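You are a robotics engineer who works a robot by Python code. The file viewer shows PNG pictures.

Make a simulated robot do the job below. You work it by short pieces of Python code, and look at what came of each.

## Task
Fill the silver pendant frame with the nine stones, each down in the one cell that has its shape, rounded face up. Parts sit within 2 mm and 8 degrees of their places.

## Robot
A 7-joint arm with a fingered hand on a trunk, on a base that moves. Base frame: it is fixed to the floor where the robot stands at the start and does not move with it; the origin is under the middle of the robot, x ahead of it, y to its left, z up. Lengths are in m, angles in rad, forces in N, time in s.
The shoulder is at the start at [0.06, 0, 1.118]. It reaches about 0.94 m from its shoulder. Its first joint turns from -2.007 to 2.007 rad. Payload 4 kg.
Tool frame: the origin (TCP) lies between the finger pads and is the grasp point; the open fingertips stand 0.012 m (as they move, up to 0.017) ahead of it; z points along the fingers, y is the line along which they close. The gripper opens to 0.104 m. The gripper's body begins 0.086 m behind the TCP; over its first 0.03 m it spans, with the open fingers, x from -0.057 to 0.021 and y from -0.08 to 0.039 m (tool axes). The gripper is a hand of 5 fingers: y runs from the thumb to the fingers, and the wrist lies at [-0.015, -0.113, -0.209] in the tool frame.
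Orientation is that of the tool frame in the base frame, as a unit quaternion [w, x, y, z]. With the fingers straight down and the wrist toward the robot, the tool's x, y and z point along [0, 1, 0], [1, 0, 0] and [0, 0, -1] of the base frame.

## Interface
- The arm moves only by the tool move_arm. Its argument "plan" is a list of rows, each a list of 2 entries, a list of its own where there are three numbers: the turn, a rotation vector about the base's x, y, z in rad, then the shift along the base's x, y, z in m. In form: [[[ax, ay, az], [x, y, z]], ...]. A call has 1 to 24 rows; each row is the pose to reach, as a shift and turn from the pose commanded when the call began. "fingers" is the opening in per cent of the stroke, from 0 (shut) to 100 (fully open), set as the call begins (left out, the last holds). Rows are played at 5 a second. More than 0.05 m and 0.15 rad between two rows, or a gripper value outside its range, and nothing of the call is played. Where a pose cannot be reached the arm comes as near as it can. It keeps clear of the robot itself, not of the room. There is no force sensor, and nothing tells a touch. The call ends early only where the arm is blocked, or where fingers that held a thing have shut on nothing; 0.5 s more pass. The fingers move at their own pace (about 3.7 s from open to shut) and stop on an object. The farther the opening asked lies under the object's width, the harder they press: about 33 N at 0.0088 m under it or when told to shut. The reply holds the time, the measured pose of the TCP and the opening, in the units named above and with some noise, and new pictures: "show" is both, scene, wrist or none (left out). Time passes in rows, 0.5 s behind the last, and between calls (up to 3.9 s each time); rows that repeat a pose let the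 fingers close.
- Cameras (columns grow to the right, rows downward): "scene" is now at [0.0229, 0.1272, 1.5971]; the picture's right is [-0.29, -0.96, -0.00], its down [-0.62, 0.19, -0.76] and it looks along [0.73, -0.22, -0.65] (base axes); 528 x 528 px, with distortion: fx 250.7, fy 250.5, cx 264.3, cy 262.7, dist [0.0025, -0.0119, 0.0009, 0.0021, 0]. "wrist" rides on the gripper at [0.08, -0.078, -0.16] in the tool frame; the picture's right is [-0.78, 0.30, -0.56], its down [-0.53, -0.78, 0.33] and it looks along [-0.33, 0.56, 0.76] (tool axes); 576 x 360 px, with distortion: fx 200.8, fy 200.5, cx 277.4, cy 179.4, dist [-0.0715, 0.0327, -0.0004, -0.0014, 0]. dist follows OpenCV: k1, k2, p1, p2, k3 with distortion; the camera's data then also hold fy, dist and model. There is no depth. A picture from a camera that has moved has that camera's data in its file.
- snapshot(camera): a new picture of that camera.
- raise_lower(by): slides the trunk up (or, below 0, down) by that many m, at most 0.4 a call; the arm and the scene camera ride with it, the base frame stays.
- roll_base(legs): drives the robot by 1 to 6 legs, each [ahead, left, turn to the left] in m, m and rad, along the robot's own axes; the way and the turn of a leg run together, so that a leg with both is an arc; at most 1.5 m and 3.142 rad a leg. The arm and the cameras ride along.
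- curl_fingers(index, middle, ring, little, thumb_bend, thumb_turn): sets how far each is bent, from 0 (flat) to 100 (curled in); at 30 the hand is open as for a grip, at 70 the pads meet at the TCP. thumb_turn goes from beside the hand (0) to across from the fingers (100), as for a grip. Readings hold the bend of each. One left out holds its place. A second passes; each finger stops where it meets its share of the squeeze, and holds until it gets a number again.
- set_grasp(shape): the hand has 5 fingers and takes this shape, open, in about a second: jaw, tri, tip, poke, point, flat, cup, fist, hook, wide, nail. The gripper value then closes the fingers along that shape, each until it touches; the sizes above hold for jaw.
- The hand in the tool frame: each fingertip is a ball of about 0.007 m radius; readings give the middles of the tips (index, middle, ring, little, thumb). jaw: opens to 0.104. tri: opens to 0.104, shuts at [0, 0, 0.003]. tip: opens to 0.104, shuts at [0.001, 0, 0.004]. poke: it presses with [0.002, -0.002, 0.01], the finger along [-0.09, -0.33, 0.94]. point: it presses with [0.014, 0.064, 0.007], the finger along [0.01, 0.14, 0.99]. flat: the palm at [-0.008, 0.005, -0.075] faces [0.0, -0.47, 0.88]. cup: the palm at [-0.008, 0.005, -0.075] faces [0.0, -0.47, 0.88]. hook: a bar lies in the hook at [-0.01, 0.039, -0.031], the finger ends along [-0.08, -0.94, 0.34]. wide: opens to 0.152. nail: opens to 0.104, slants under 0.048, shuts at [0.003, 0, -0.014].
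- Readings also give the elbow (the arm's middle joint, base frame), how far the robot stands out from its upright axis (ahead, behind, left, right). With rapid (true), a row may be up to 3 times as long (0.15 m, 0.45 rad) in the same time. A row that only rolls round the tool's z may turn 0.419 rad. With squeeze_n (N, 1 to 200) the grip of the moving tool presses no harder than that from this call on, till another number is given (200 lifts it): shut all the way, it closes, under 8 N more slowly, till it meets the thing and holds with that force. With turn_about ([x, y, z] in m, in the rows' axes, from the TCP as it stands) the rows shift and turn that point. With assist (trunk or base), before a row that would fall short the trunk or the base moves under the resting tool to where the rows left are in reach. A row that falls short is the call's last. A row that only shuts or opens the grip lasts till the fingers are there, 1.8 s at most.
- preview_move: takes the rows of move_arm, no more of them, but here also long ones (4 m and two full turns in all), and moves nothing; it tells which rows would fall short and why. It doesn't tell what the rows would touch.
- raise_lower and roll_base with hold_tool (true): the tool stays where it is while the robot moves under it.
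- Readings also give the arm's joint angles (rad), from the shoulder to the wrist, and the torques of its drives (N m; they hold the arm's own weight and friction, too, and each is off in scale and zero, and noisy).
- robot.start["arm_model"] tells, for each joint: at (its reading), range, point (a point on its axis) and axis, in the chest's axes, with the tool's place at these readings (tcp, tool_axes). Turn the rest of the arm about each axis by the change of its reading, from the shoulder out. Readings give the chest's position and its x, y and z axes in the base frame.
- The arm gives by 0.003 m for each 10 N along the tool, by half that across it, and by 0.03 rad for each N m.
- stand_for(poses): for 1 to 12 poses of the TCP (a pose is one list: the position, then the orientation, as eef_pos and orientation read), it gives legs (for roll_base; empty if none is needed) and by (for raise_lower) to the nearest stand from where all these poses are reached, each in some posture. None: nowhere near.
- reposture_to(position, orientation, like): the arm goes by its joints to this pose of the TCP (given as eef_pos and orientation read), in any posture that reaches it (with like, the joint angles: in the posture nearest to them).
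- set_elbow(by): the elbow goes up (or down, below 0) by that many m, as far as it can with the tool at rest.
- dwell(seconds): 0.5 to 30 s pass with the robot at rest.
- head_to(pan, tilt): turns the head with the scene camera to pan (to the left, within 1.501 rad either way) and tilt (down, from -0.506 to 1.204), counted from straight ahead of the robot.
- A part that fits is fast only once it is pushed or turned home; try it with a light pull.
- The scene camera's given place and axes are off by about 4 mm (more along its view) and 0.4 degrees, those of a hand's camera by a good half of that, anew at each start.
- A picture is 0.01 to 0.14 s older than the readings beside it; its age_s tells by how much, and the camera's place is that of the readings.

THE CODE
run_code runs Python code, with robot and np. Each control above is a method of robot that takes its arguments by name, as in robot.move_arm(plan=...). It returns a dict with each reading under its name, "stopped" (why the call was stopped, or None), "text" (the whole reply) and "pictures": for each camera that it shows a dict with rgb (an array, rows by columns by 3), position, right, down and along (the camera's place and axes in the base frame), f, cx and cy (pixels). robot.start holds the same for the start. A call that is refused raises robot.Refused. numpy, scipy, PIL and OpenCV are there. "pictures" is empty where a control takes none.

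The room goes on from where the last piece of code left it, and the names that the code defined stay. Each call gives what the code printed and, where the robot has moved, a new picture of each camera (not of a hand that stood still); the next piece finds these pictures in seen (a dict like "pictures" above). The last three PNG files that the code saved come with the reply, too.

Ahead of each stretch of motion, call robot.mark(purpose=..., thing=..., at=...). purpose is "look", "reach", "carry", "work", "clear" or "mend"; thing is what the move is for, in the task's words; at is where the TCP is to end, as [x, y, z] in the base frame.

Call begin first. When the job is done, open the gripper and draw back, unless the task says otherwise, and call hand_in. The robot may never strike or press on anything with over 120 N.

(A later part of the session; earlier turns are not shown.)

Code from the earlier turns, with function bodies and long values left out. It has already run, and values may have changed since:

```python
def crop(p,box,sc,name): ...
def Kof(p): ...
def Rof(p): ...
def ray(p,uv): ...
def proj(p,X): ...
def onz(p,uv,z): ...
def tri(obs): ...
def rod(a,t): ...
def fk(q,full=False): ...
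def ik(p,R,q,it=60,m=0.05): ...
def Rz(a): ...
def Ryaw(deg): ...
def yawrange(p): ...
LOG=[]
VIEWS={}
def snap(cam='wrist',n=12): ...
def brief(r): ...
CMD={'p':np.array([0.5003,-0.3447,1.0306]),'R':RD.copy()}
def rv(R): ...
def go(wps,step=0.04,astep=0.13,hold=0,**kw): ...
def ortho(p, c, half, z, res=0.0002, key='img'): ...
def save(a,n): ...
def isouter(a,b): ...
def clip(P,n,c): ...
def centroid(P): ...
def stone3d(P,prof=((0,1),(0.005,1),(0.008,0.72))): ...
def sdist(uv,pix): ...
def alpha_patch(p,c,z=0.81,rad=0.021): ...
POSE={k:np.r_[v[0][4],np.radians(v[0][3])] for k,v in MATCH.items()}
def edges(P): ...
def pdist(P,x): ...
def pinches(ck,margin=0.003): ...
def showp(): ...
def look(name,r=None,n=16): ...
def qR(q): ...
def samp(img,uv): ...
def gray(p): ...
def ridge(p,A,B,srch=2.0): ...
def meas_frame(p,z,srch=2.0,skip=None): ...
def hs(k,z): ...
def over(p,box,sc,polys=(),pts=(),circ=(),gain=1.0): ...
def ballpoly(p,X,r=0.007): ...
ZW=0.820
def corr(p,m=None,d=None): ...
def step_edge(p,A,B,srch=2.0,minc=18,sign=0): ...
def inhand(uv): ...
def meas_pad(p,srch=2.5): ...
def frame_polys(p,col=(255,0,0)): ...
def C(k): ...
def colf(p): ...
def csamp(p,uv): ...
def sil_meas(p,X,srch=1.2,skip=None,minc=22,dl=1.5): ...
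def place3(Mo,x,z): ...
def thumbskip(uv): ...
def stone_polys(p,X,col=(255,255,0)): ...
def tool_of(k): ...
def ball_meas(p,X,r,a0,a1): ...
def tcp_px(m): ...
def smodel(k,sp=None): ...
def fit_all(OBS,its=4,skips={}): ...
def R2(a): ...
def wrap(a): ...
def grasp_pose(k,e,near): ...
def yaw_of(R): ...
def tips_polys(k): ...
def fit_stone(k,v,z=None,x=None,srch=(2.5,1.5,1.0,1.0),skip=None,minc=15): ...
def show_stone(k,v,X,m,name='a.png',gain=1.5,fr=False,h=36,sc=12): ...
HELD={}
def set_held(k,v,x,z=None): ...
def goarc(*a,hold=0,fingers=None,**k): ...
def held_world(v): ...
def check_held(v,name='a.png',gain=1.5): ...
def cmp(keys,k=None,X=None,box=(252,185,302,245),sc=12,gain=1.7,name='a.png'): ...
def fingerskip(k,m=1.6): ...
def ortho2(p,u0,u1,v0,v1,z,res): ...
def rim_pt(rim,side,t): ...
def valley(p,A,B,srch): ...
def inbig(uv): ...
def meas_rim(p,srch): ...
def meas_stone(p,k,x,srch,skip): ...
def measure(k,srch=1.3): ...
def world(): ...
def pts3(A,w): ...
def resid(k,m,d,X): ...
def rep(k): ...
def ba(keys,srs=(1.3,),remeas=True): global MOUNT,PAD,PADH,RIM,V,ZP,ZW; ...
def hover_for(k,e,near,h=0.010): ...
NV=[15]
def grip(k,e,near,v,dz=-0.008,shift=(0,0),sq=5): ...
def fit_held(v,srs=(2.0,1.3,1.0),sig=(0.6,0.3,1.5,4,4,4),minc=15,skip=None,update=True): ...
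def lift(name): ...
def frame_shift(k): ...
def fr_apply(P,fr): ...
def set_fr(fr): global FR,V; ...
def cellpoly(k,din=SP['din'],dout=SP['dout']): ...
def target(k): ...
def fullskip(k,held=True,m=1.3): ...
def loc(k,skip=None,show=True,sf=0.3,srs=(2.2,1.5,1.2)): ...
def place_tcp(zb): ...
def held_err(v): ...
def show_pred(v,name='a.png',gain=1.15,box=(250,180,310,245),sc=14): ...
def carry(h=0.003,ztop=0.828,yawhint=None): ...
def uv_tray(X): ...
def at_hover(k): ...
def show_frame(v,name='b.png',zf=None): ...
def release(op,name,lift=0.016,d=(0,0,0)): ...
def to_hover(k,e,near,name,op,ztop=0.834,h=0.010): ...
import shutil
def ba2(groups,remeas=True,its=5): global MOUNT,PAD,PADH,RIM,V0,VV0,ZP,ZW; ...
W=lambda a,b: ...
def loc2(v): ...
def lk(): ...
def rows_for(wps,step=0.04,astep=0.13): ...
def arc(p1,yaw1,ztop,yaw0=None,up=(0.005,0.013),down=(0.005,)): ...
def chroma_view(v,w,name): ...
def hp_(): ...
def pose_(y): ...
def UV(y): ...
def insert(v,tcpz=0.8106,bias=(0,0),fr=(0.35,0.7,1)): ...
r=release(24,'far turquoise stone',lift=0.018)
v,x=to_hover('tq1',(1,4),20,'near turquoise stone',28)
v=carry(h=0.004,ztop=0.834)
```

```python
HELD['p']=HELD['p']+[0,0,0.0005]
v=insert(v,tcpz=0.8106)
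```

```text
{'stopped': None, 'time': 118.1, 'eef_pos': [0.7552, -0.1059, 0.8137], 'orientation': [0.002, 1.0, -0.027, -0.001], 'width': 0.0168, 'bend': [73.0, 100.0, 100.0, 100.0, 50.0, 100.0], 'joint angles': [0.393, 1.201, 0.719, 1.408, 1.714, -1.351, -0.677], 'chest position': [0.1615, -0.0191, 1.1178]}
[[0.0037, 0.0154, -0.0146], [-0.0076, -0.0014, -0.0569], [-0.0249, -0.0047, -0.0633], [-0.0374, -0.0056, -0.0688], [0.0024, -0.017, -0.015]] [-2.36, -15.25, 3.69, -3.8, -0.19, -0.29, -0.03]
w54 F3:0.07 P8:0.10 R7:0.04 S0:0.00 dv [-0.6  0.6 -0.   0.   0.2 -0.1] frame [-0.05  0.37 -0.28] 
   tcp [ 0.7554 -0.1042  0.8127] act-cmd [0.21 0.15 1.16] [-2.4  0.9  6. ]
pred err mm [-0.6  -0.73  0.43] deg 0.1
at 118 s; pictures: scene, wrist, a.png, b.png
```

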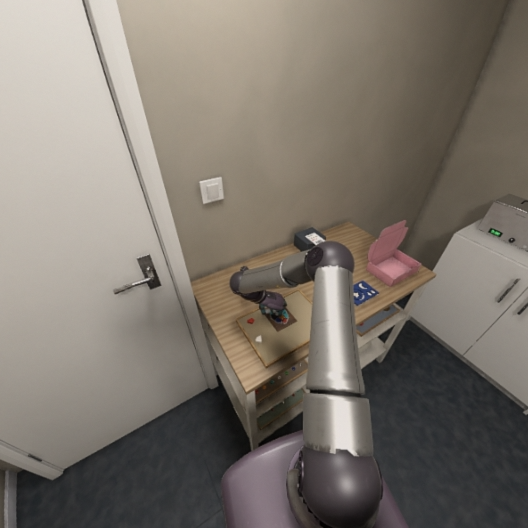

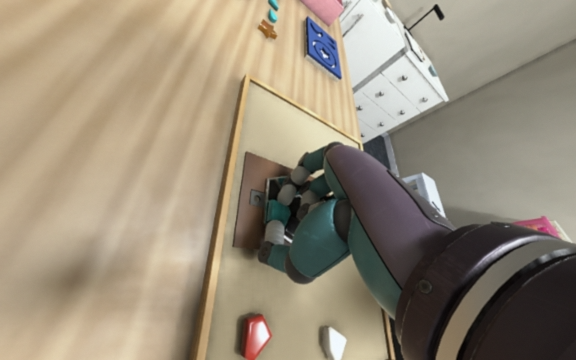

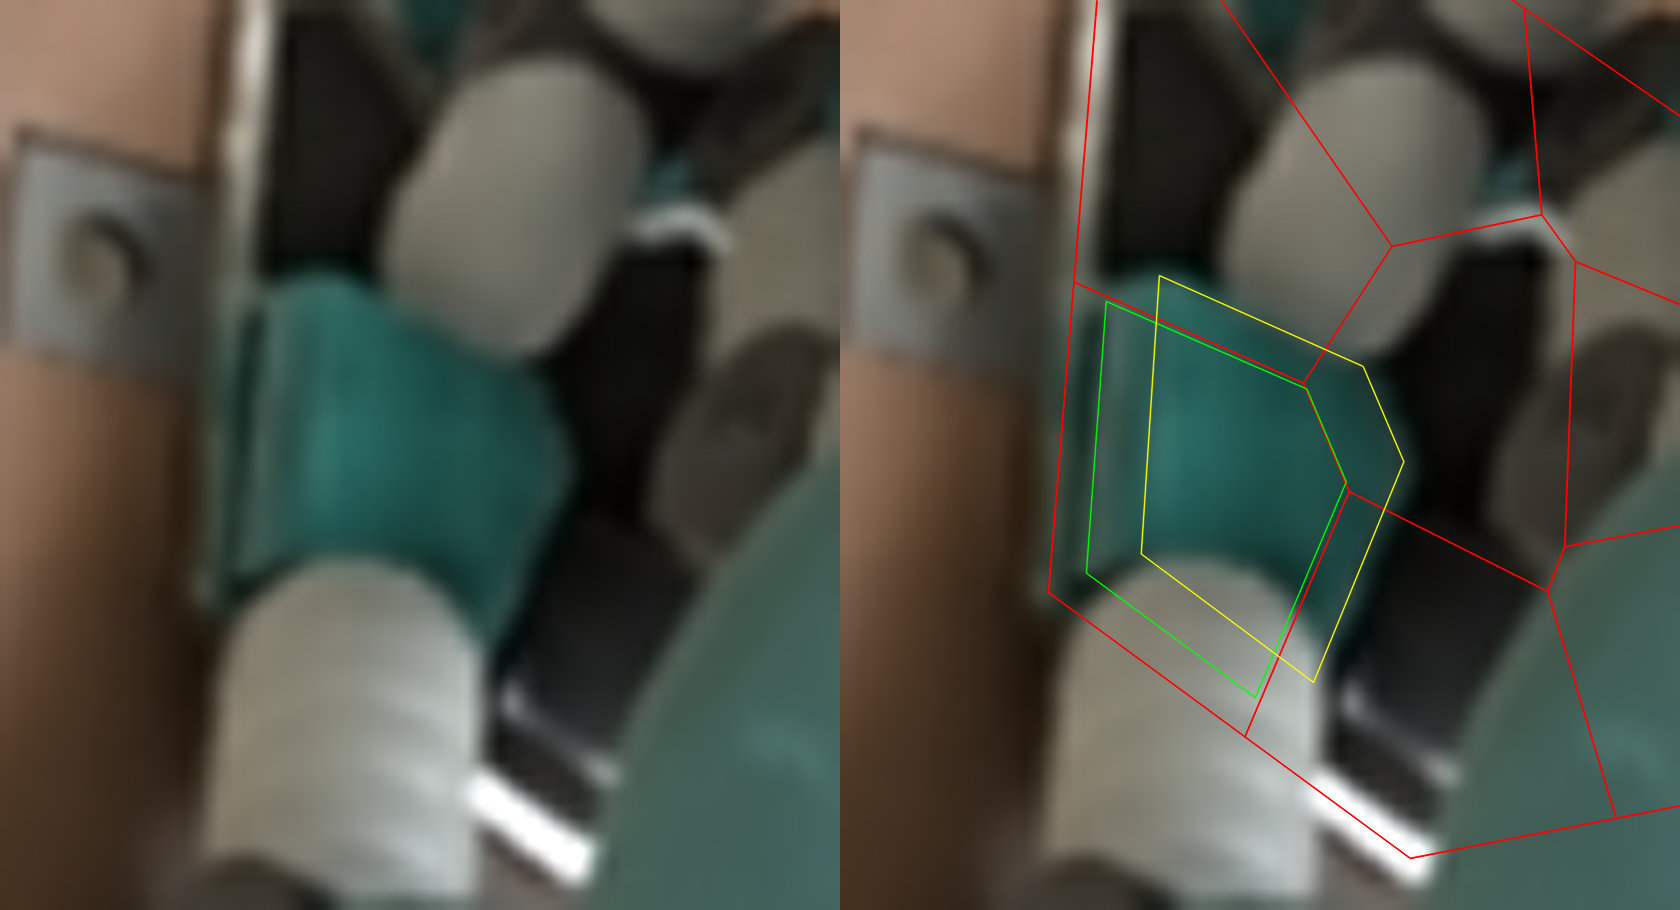

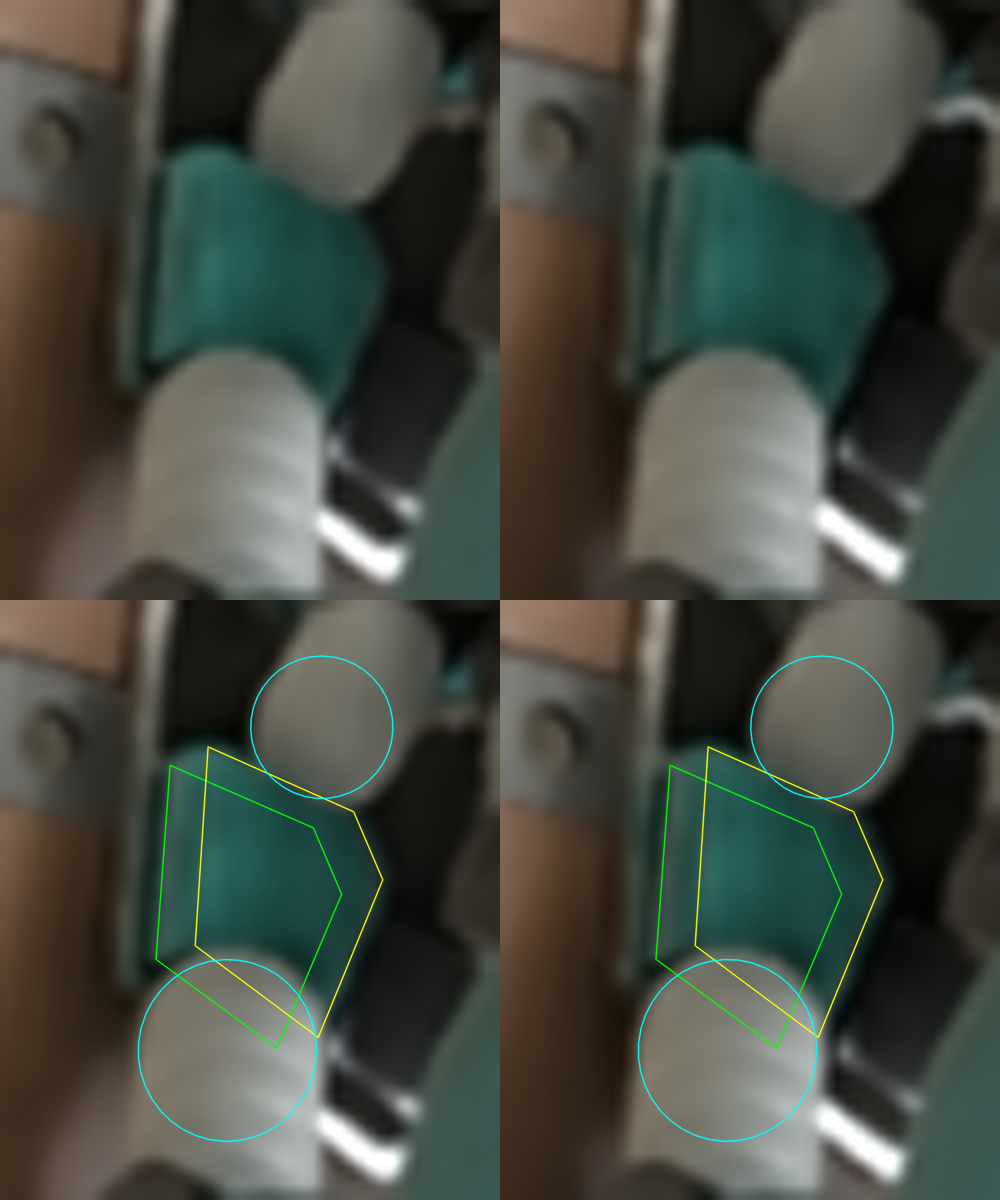

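```python
P=CMD['p']+[0.00055,0.0006,0];R_=CMD['R'];vp=v
r=go([(P+[0,0,0.0022],R_),(P+[0,0,0.0012],R_),(P,R_)]);print(r['fingertips'],r['joint torques'])
v=lk();show_pred(v,gain=1.5);cmp([vp,v],name='b.png',gain=1.5,sc=10)
```

```text
{'stopped': None, 'time': 119.0, 'eef_pos': [0.7553, -0.1057, 0.8136], 'orientation': [0.002, 1.0, -0.027, -0.001], 'width': 0.0175, 'bend': [73.0, 100.0, 100.0, 100.0, 50.0, 100.0], 'joint angles': [0.391, 1.201, 0.719, 1.407, 1.714, -1.351, -0.677], 'chest position': [0.1614, -0.0191, 1.1177]}
[[0.0037, 0.0154, -0.0146], [-0.0076, -0.0014, -0.0569], [-0.0249, -0.0047, -0.0633], [-0.0374, -0.0056, -0.0688], [0.0024, -0.017, -0.015]] [-2.47, -14.93, 3.81, -3.74, -0.1, -0.11, -0.01]
w55 F2:0.08 P8:0.11 R7:0.04 S0:0.00 dv [-0.6  0.6  0.  -0.   0.2 -0.1] frame [-0.01  0.38 -0.32] 
   tcp [ 0.7556 -0.104   0.8127] act-cmd [-0.17 -0.21  1.17] [-3.2  1.1  5.8]
pred err mm [-0.48 -0.48  0.45] deg 0.1
at 119 s; pictures: scene, wrist, a.png, b.png
```

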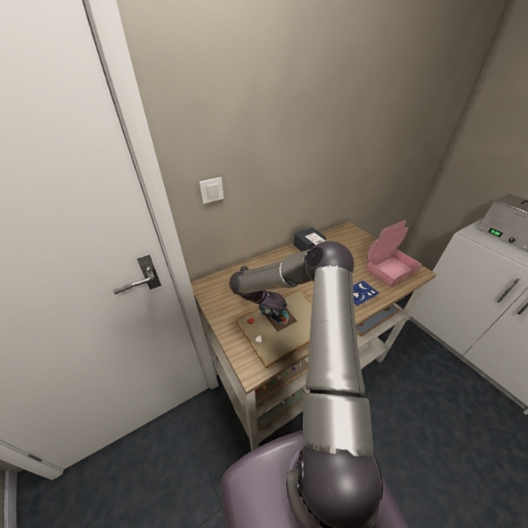

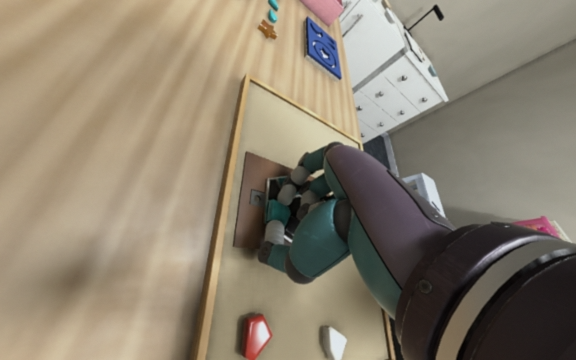

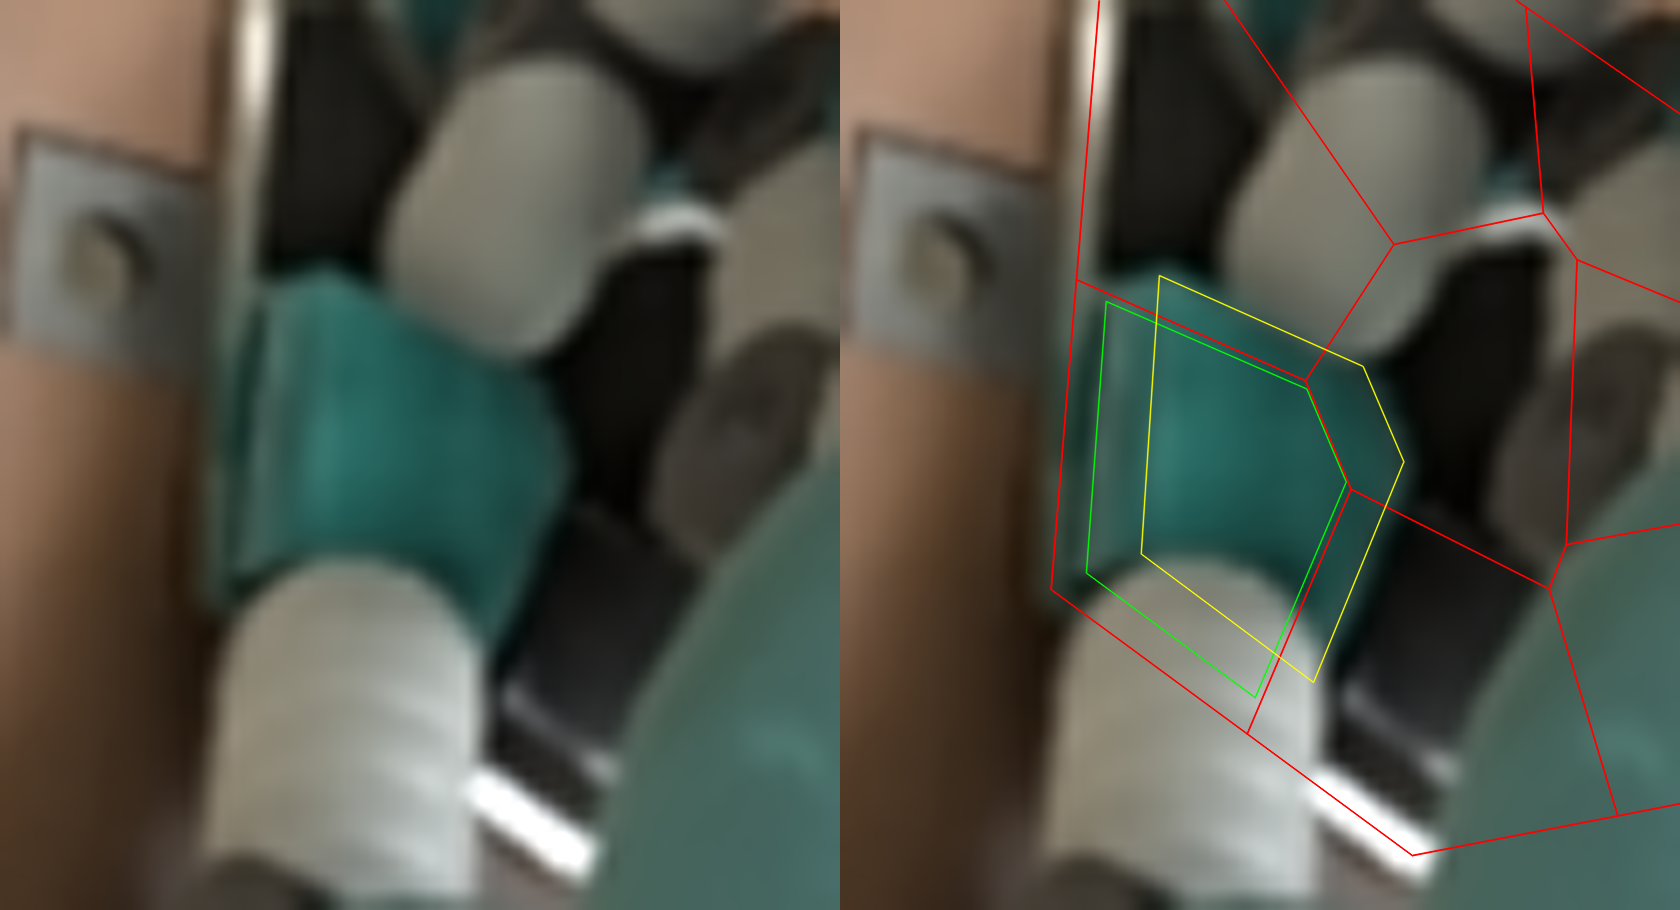

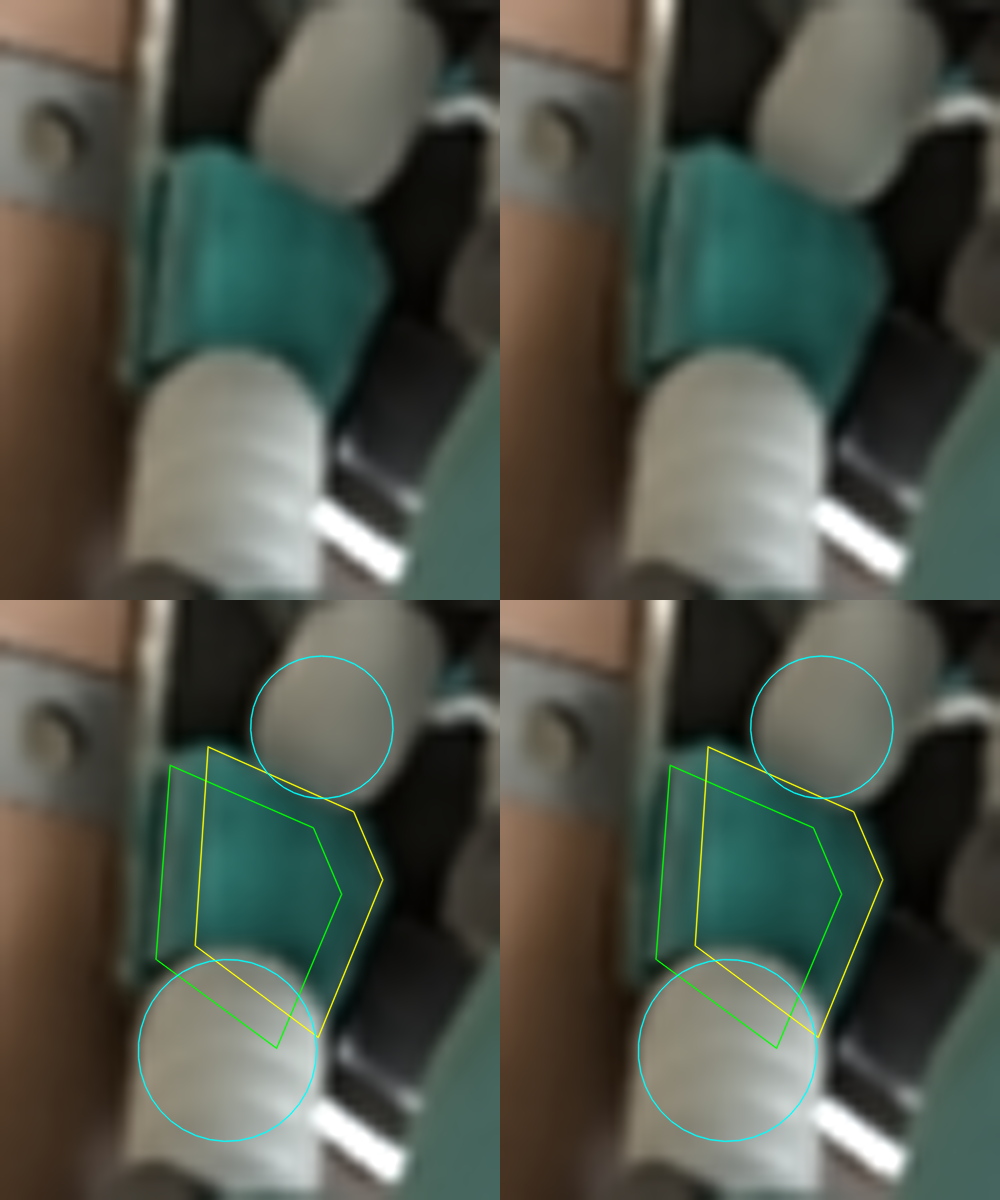

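```python
import inspect
t=target('tq1');pt,Rp=place_tcp(ZW-0.002)
robot.mark(purpose='carry',thing='near turquoise stone',at=pt.tolist())
v0=v
r=go([(CMD['p']+[0,0,0.0025],CMD['R']),(CMD['p']+[0.0000,0.0000,0.0045],CMD['R'])]);print(r['fingertips'],r['joint torques'])
v=lk();show_pred(v);cmp([v0,v],name='b.png',gain=1.2,sc=10)
print(tool_of(v)[0]-CMD['p'])
```

```text
{'stopped': None, 'time': 120.0, 'eef_pos': [0.7551, -0.1053, 0.8153], 'orientation': [0.001, 1.0, -0.027, -0.002], 'width': 0.0169, 'bend': [73.0, 100.0, 100.0, 100.0, 50.0, 100.0], 'joint angles': [0.393, 1.196, 0.723, 1.408, 1.719, -1.351, -0.682], 'chest position': [0.1618, -0.0191, 1.1177]}
[[0.0037, 0.0154, -0.0146], [-0.0076, -0.0014, -0.0569], [-0.0249, -0.0047, -0.0633], [-0.0374, -0.0056, -0.0688], [0.0024, -0.017, -0.015]] [-1.21, -18.08, 4.18, -4.34, -0.43, -0.8, -0.03]
w56 F4:0.06 P8:0.10 R7:0.02 S0:0.00 dv [ 0.1  0.4 -0.5  0.1 -0.1 -0.1] frame [-0.11  0.36 -0.27] 
   tcp [ 0.7561 -0.1034  0.815 ] act-cmd [ 0.34  0.37 -1.04] [2.  4.1 6.7]
pred err mm [0.16 0.07 2.73] deg 0.1
[ 0.0003  0.0004 -0.001 ]
at 120 s; pictures: scene, wrist, a.png, b.png
```

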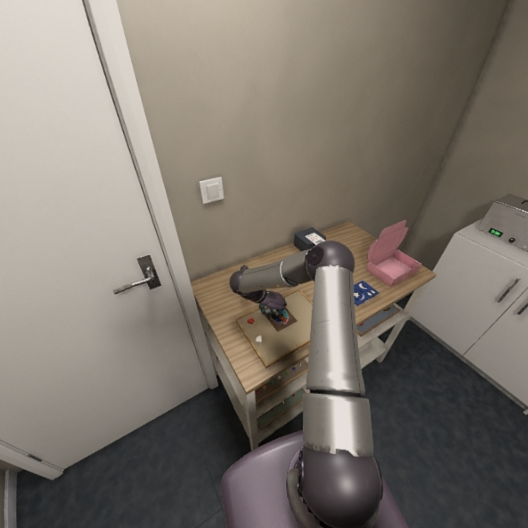

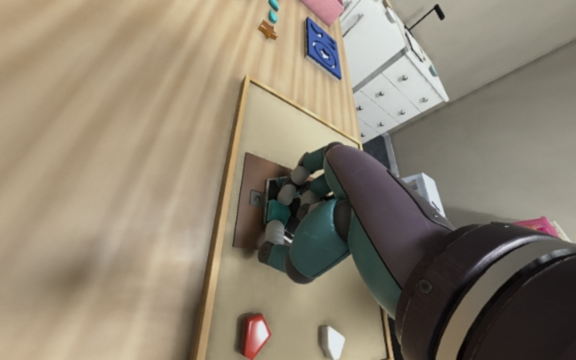

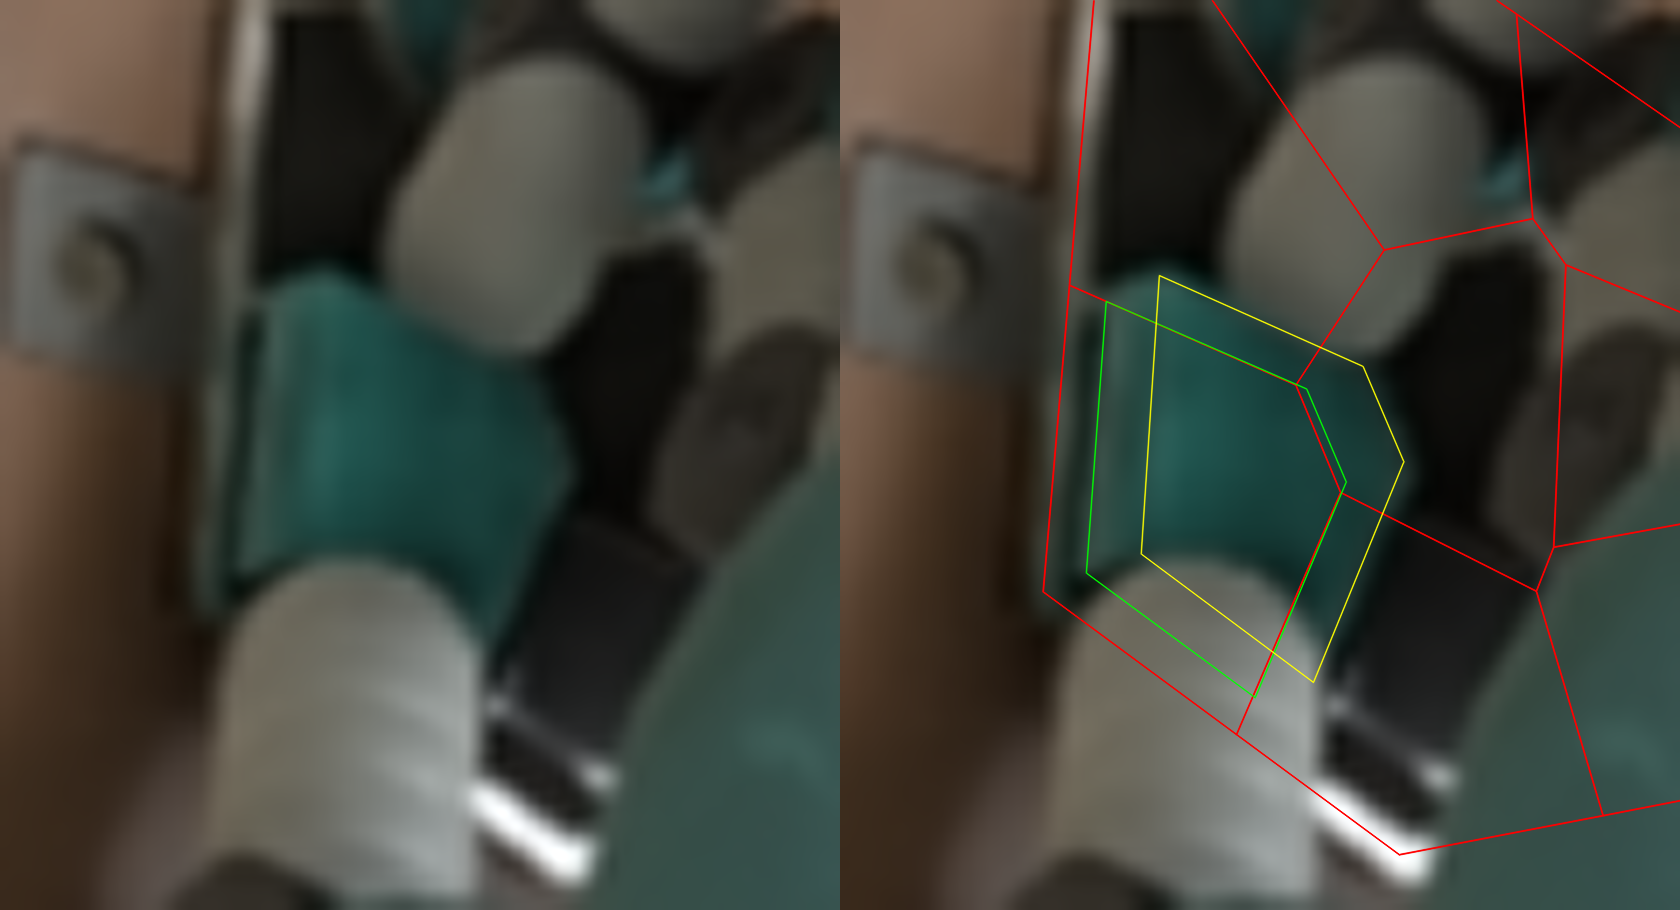

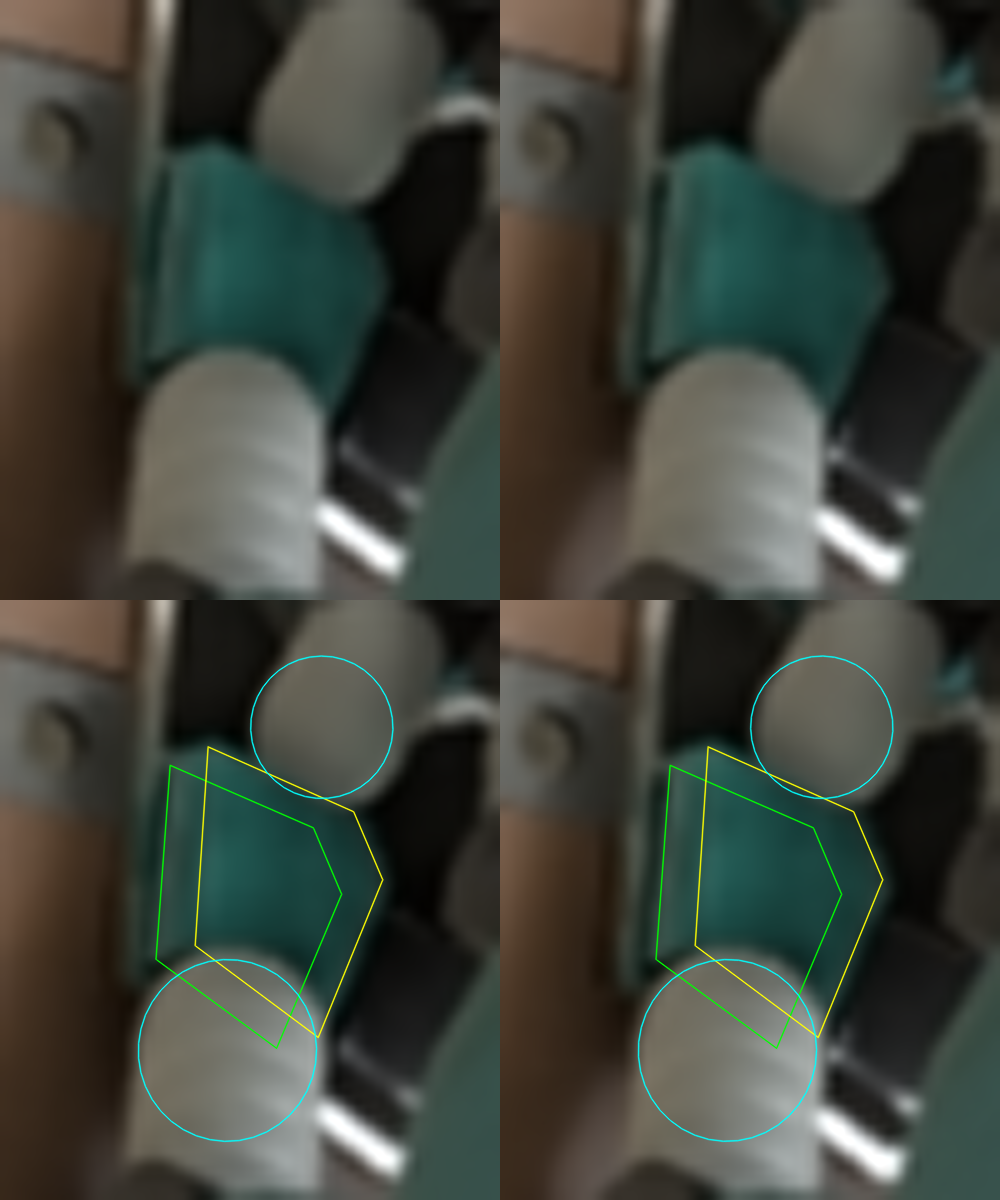

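```python
v=insert(v,tcpz=0.811,bias=(0.0002,0.0002))
```

```text
{'stopped': None, 'time': 121.1, 'eef_pos': [0.7559, -0.1046, 0.8141], 'orientation': [0.002, 1.0, -0.031, 0.0], 'width': 0.0168, 'bend': [73.0, 100.0, 100.0, 100.0, 50.0, 100.0], 'joint angles': [0.387, 1.203, 0.717, 1.403, 1.716, -1.353, -0.67], 'chest position': [0.1615, -0.0189, 1.1177]}
[[0.0029, 0.0147, -0.0138], [-0.0076, -0.0014, -0.0569], [-0.0249, -0.0047, -0.0633], [-0.0374, -0.0056, -0.0688], [0.0024, -0.017, -0.015]] [-1.39, -16.0, 3.42, -4.23, -0.44, -0.64, -0.04]
w57 F3:0.05 P8:0.13 R7:0.07 S0:0.00 dv [ 0.4 -0.1 -1.   0.2 -0.3 -0.2] frame [-0.11  0.36 -0.31] 
   tcp [ 0.7566 -0.1026  0.8132] act-cmd [0.73 1.01 1.15] [-4.   0.3  1.2]
pred err mm [0.56 0.89 0.9 ] deg -0.3
at 121 s; pictures: scene, wrist, a.png, b.png
```

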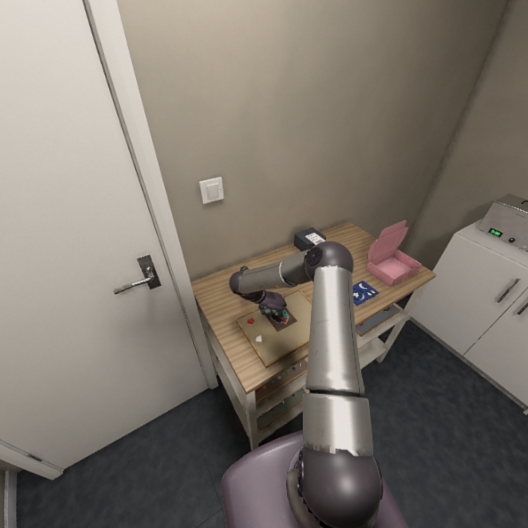

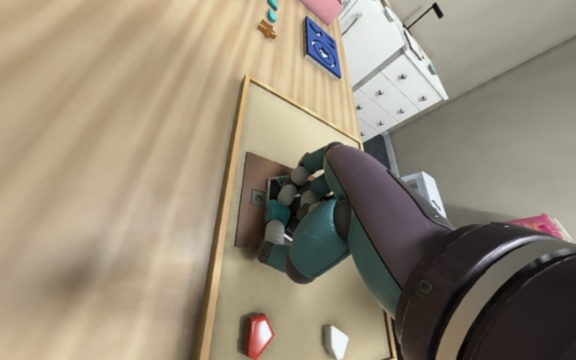

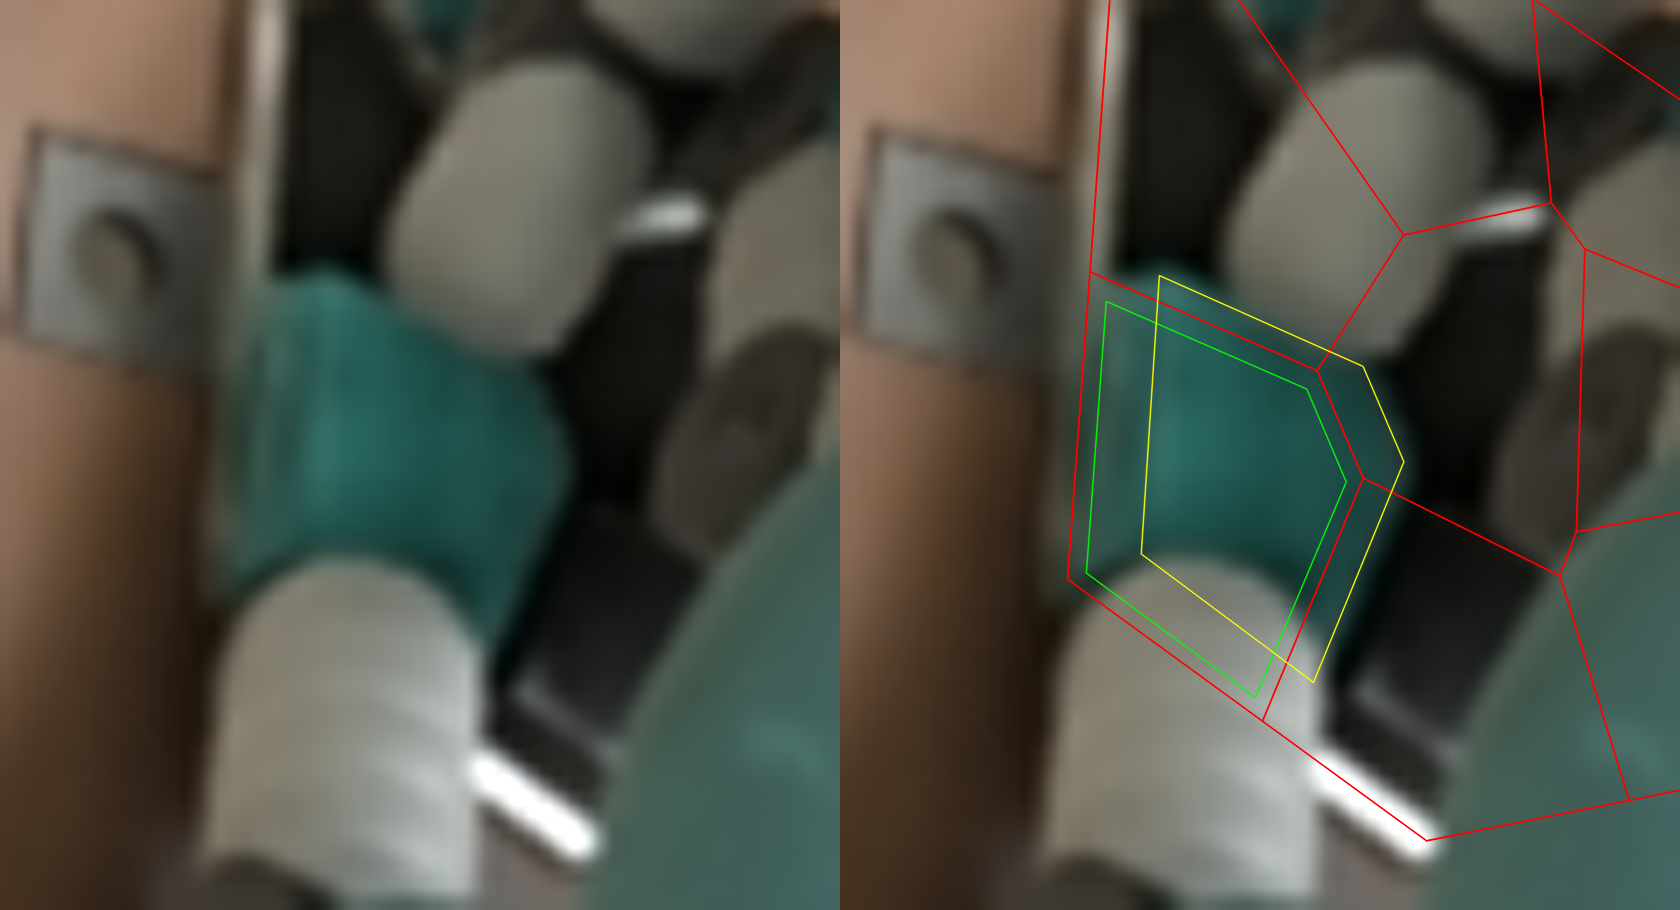

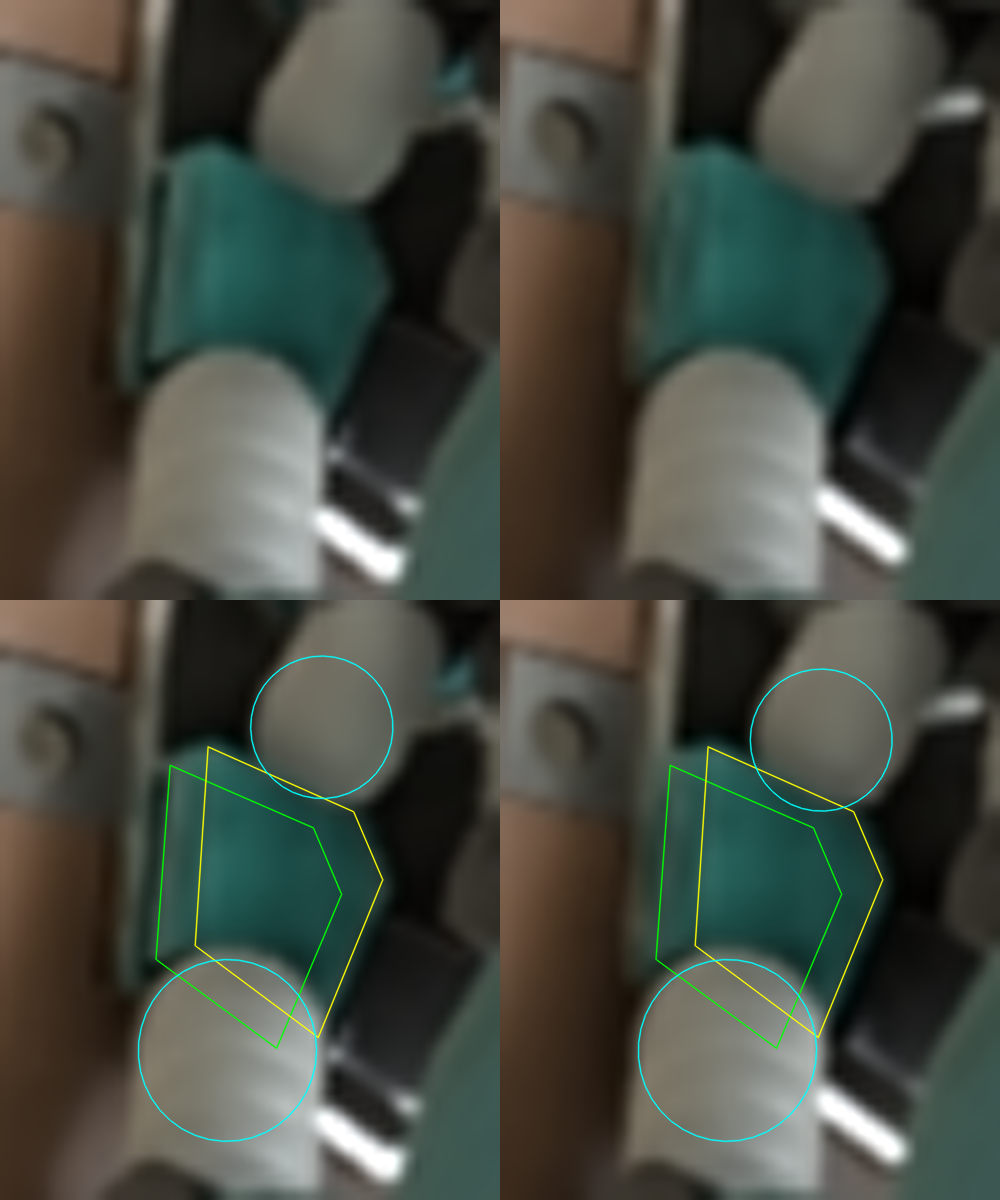

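```python
prev=None
for i in range(18,NV[0]+1):
    k='w%d'%i
    if k not in VIEWS: continue
    r=VIEWS[k]['r']
    if 'cmd' not in r: continue
    tp,Rt=tool_of(k);c=r['cmd'][0]
    j=[id(x) for x in LOG].index(id(r));pc=LOG[j-1].get('cmd',(c,))[0]
    print(k,'yaw%5.0f'%yaw_of(r['cmd'][1]),'tcp',tp.round(4),'dcmd',((c-pc)*1e3).round(1),'off',((tp-c)*1e3).round(2),'tq',r['joint torques'],'w',r['width'])
```

```text
w18 yaw   36 tcp [ 0.7101 -0.1378  0.8143] dcmd [  7.2  64.5 -10.8] off [-1.49  0.27 -0.72] tq [-1.19, -15.92, 5.2, -3.82, 0.23, -0.03, -0.04] w 0.0065
w19 yaw   35 tcp [ 0.7106 -0.1364  0.8114] dcmd [ 0.2  0.3 -3.9] off [-1.17  1.36  0.29] tq [-1.57, -14.23, 4.47, -3.86, 0.11, -0.08, -0.05] w 0.0066
w20 yaw   17 tcp [ 0.6543 -0.2729  0.8232] dcmd [ -55.5 -135.3   -3.2] off [-1.58  0.15 -0.8 ] tq [-1.24, -15.01, 4.81, -4.41, 0.13, -0.23, -0.04] w 0.0212
w21 yaw   17 tcp [ 0.6577 -0.2723  0.8062] dcmd [0. 0. 0.] off [-1.46 -0.02 -0.22] tq [-1.58, -15.38, 4.73, -3.56, 0.21, -0.06, -0.02] w 0.009
w22 yaw   17 tcp [ 0.658  -0.2721  0.8265] dcmd [ 0.  0. 20.] off [-1.12  0.18  0.04] tq [-1.85, -14.88, 4.36, -4.2, 0.28, -0.25, 0.04] w 0.0075
w23 yaw  -84 tcp [ 0.7226 -0.1463  0.8164] dcmd [ 63.6 125.4  -8.8] off [-0.15  0.6  -1.24] tq [-1.52, -16.13, 3.06, -4.83, -0.42, -0.81, -0.07] w 0.0074
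w24 yaw  -84 tcp [ 0.7214 -0.1459  0.8139] dcmd [ 0.1  0.1 -4.1] off [-1.45  0.88  0.31] tq [-1.45, -15.8, 3.1, -4.18, -0.51, -0.51, 0.03] w 0.0075
w25 yaw  -84 tcp [ 0.7225 -0.1461  0.829 ] dcmd [ 0.3  0.2 16. ] off [-0.72  0.61 -0.53] tq [-1.6, -16.69, 3.56, -4.7, -0.44, -0.79, -0.03] w 0.0191
w26 yaw  -76 tcp [ 0.5866 -0.0519  0.8234] dcmd [-135.9   93.8   -5.6] off [-0.73  1.01 -0.54] tq [-0.88, -12.15, 2.28, -2.74, -0.32, -0.79, -0.07] w 0.0237
w27 yaw  -76 tcp [ 0.5856 -0.0542  0.8058] dcmd [0. 0. 0.] off [-0.08 -0.11 -1.08] tq [-1.22, -13.45, 2.95, -2.05, -0.15, -0.83, -0.06] w 0.0104
w28 yaw  -76 tcp [ 0.5853 -0.0543  0.8261] dcmd [ 0.  0. 20.] off [-0.32 -0.19 -0.78] tq [-1.2, -13.18, 3.1, -2.31, -0.15, -0.99, -0.03] w 0.0098
w29 yaw   18 tcp [ 0.7232 -0.1324  0.8189] dcmd [138.3 -78.7  -7.6] off [-0.65  0.42 -0.37] tq [-1.57, -15.5, 4.32, -3.98, 0.05, -0.34, 0.0] w 0.0097
w30 yaw   19 tcp [ 0.723  -0.1314  0.8155] dcmd [-0.   0.4 -4. ] off [-0.82  0.95  0.21] tq [-1.72, -14.78, 4.29, -4.07, -0.01, -0.53, -0.01] w 0.0097
w31 yaw   19 tcp [ 0.723  -0.1314  0.8153] dcmd [ 0.  -0.3 -0.2] off [-0.94  1.3   0.19] tq [-1.32, -14.41, 4.11, -3.67, -0.04, -0.33, -0.06] w 0.0098
w32 yaw   19 tcp [ 0.7234 -0.1325  0.8152] dcmd [ 0.1 -0.7  0.3] off [-0.58  0.94 -0.17] tq [-1.11, -14.54, 3.96, -4.23, -0.03, -0.54, -0.02] w 0.0098
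w33 yaw   19 tcp [ 0.7233 -0.1324  0.8152] dcmd [-0.1  0.5 -0.1] off [-0.64  0.54 -0.05] tq [-1.38, -14.79, 3.91, -3.89, 0.02, -0.39, -0.03] w 0.0098
w34 yaw   19 tcp [ 0.7234 -0.1322  0.8158] dcmd [0.  0.  0.1] off [-0.46  0.71  0.47] tq [-1.36, -14.43, 3.67, -3.28, 0.0, -0.34, -0.03] w 0.0094
w35 yaw   19 tcp [ 0.7233 -0.1322  0.8157] dcmd [0.  0.  0.1] off [-0.57  0.74  0.35] tq [-1.36, -14.43, 3.67, -3.28, 0.0, -0.34, -0.03] w 0.0094
w36 yaw   19 tcp [ 0.7234 -0.1318  0.8157] dcmd [0.2 0.5 0. ] off [-0.73  0.65  0.34] tq [-2.38, -13.95, 4.14, -3.76, -0.05, -0.28, -0.06] w 0.0094
w37 yaw   19 tcp [ 0.7232 -0.1313  0.8364] dcmd [ 0.  0. 22.] off [-0.94  1.11 -0.96] tq [-1.89, -14.84, 4.18, -4.7, 0.06, -0.39, 0.0] w 0.021
w38 yaw   -6 tcp [ 0.6421 -0.1839  0.8227] dcmd [-81.7 -51.9 -14. ] off [-0.22  0.39 -0.73] tq [-1.9, -12.67, 3.79, -3.33, -0.27, -0.62, 0.02] w 0.0268
w39 yaw   -5 tcp [ 0.6415 -0.1834  0.8065] dcmd [0. 0. 0.] off [-0.4   0.86 -0.41] tq [-1.59, -13.4, 4.0, -2.39, -0.18, -0.29, 0.0] w 0.0138
w40 yaw   -5 tcp [ 0.6415 -0.1837  0.8264] dcmd [ 0.  0. 20.] off [-0.39  0.54 -0.52] tq [-1.95, -13.33, 3.82, -3.1, -0.14, -0.44, 0.01] w 0.0133
w41 yaw  -92 tcp [ 0.7388 -0.0994  0.8168] dcmd [96.3 84.2 -9.3] off [ 0.6   0.65 -0.76] tq [-1.55, -16.89, 2.97, -4.36, -0.56, -0.64, 0.02] w 0.0134
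w42 yaw  -92 tcp [ 0.7375 -0.0996  0.8126] dcmd [-1.3 -0.3 -5.2] off [0.64 0.71 0.2 ] tq [-2.41, -16.09, 3.55, -4.44, -0.38, -0.47, -0.01] w 0.0138
w43 yaw  -92 tcp [ 0.7368 -0.0997  0.8296] dcmd [ 0.  0. 18.] off [-0.03  0.69 -0.79] tq [-1.33, -16.83, 3.36, -4.91, -0.5, -0.81, -0.04] w 0.0234
w44 yaw   96 tcp [ 0.8126 -0.2083  0.825 ] dcmd [  75.7 -107.7   -5. ] off [ 0.01 -0.26 -0.45] tq [-1.95, -22.23, 1.47, -7.19, 0.65, 0.31, 0.0] w 0.0272
w45 yaw   96 tcp [ 0.8117 -0.2076  0.8064] dcmd [0. 0. 0.] off [-0.43 -0.12 -0.06] tq [-1.06, -21.08, 1.12, -6.41, 0.49, 0.43, -0.05] w 0.0138
w46 yaw   96 tcp [ 0.8108 -0.2078  0.8259] dcmd [ 0.  0. 20.] off [-1.28 -0.33 -0.53] tq [-1.5, -21.49, 1.6, -7.66, 0.68, 0.52, 0.0] w 0.0139
w47 yaw  -52 tcp [ 0.7466 -0.143   0.8162] dcmd [-64.9  63.2  -9.1] off [-0.62  1.27 -1.13] tq [-2.05, -15.41, 4.07, -4.28, -0.44, -0.51, -0.07] w 0.0137
w48 yaw  -52 tcp [ 0.7484 -0.1443  0.8122] dcmd [ 1.3 -0.6 -4.4] off [-0.13  0.55 -0.72] tq [-2.3, -15.4, 4.28, -4.42, -0.59, -0.19, 0.02] w 0.0137
w49 yaw  -52 tcp [ 0.7483 -0.1429  0.829 ] dcmd [ 0.  0. 18.] off [ 0.19  1.32 -1.66] tq [-1.44, -16.2, 4.03, -4.68, -0.47, -0.48, -0.05] w 0.0247
w50 yaw   20 tcp [ 0.6283 -0.0943  0.8232] dcmd [-119.6   49.8   -7.2] off [-0.25  0.06 -0.23] tq [-1.3, -12.0, 4.5, -2.54, -0.12, -0.14, 0.01] w 0.0296
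w51 yaw   20 tcp [ 0.6274 -0.0945  0.806 ] dcmd [0. 0. 0.] off [-0.95  0.35  0.08] tq [-1.3, -12.39, 4.8, -1.44, -0.19, -0.1, -0.03] w 0.0168
w52 yaw   20 tcp [ 0.6267 -0.0944  0.8254] dcmd [ 0.  0. 20.] off [-1.6   0.42 -0.54] tq [-1.7, -12.38, 5.0, -2.36, -0.07, -0.15, 0.03] w 0.0162
w53 yaw  -93 tcp [ 0.7562 -0.1032  0.8155] dcmd [127.2  -9.3  -9.4] off [ 0.72  0.88 -0.97] tq [-1.08, -17.94, 4.14, -3.99, -0.58, -0.64, -0.02] w 0.017
w54 yaw  -93 tcp [ 0.7554 -0.1042  0.8127] dcmd [-0.3 -0.2 -4.9] off [0.21 0.15 1.16] tq [-2.36, -15.25, 3.69, -3.8, -0.19, -0.29, -0.03] w 0.0168
w55 yaw  -93 tcp [ 0.7556 -0.104   0.8127] dcmd [0.6 0.6 0. ] off [-0.17 -0.21  1.17] tq [-2.47, -14.93, 3.81, -3.74, -0.1, -0.11, -0.01] w 0.0175
w56 yaw  -93 tcp [ 0.7561 -0.1034  0.815 ] dcmd [0.  0.  4.5] off [ 0.34  0.37 -1.04] tq [-1.21, -18.08, 4.18, -4.34, -0.43, -0.8, -0.03] w 0.0169
w57 yaw  -93 tcp [ 0.7566 -0.1026  0.8132] dcmd [ 0.   0.1 -4. ] off [0.73 1.01 1.15] tq [-1.39, -16.0, 3.42, -4.23, -0.44, -0.64, -0.04] w 0.0168
at 121 s; pictures: none, as the robot has not moved
```

```python
v0=v
r=go([(CMD['p']+[-0.00045,-0.00075,0.0],CMD['R'])]);print(r['fingertips'],r['joint torques'])
v=lk();show_pred(v,gain=1.4)
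```

```text
{'stopped': None, 'time': 121.7, 'eef_pos': [0.7558, -0.1048, 0.8141], 'orientation': [0.003, 1.0, -0.03, 0.0], 'width': 0.0164, 'bend': [73.0, 100.0, 100.0, 100.0, 50.0, 100.0], 'joint angles': [0.387, 1.201, 0.717, 1.405, 1.714, -1.353, -0.668], 'chest position': [0.1617, -0.019, 1.1177]}
[[0.0029, 0.0147, -0.0138], [-0.0076, -0.0014, -0.0569], [-0.0249, -0.0047, -0.0633], [-0.0374, -0.0056, -0.0688], [0.0024, -0.017, -0.015]] [-1.0, -16.1, 3.44, -3.42, -0.02, -0.62, -0.01]
w58 F3:0.05 P8:0.12 R7:0.07 S0:0.00 dv [ 0.5 -0.1 -1.   0.2 -0.3 -0.2] frame [-0.17  0.34 -0.36] 
   tcp [ 0.7565 -0.1029  0.8132] act-cmd [1.17 1.51 1.11] [-5.4 -0.2  2.6]
pred err mm [0.59 0.68 0.87] deg -0.1
at 122 s; pictures: scene, wrist, a.png
```

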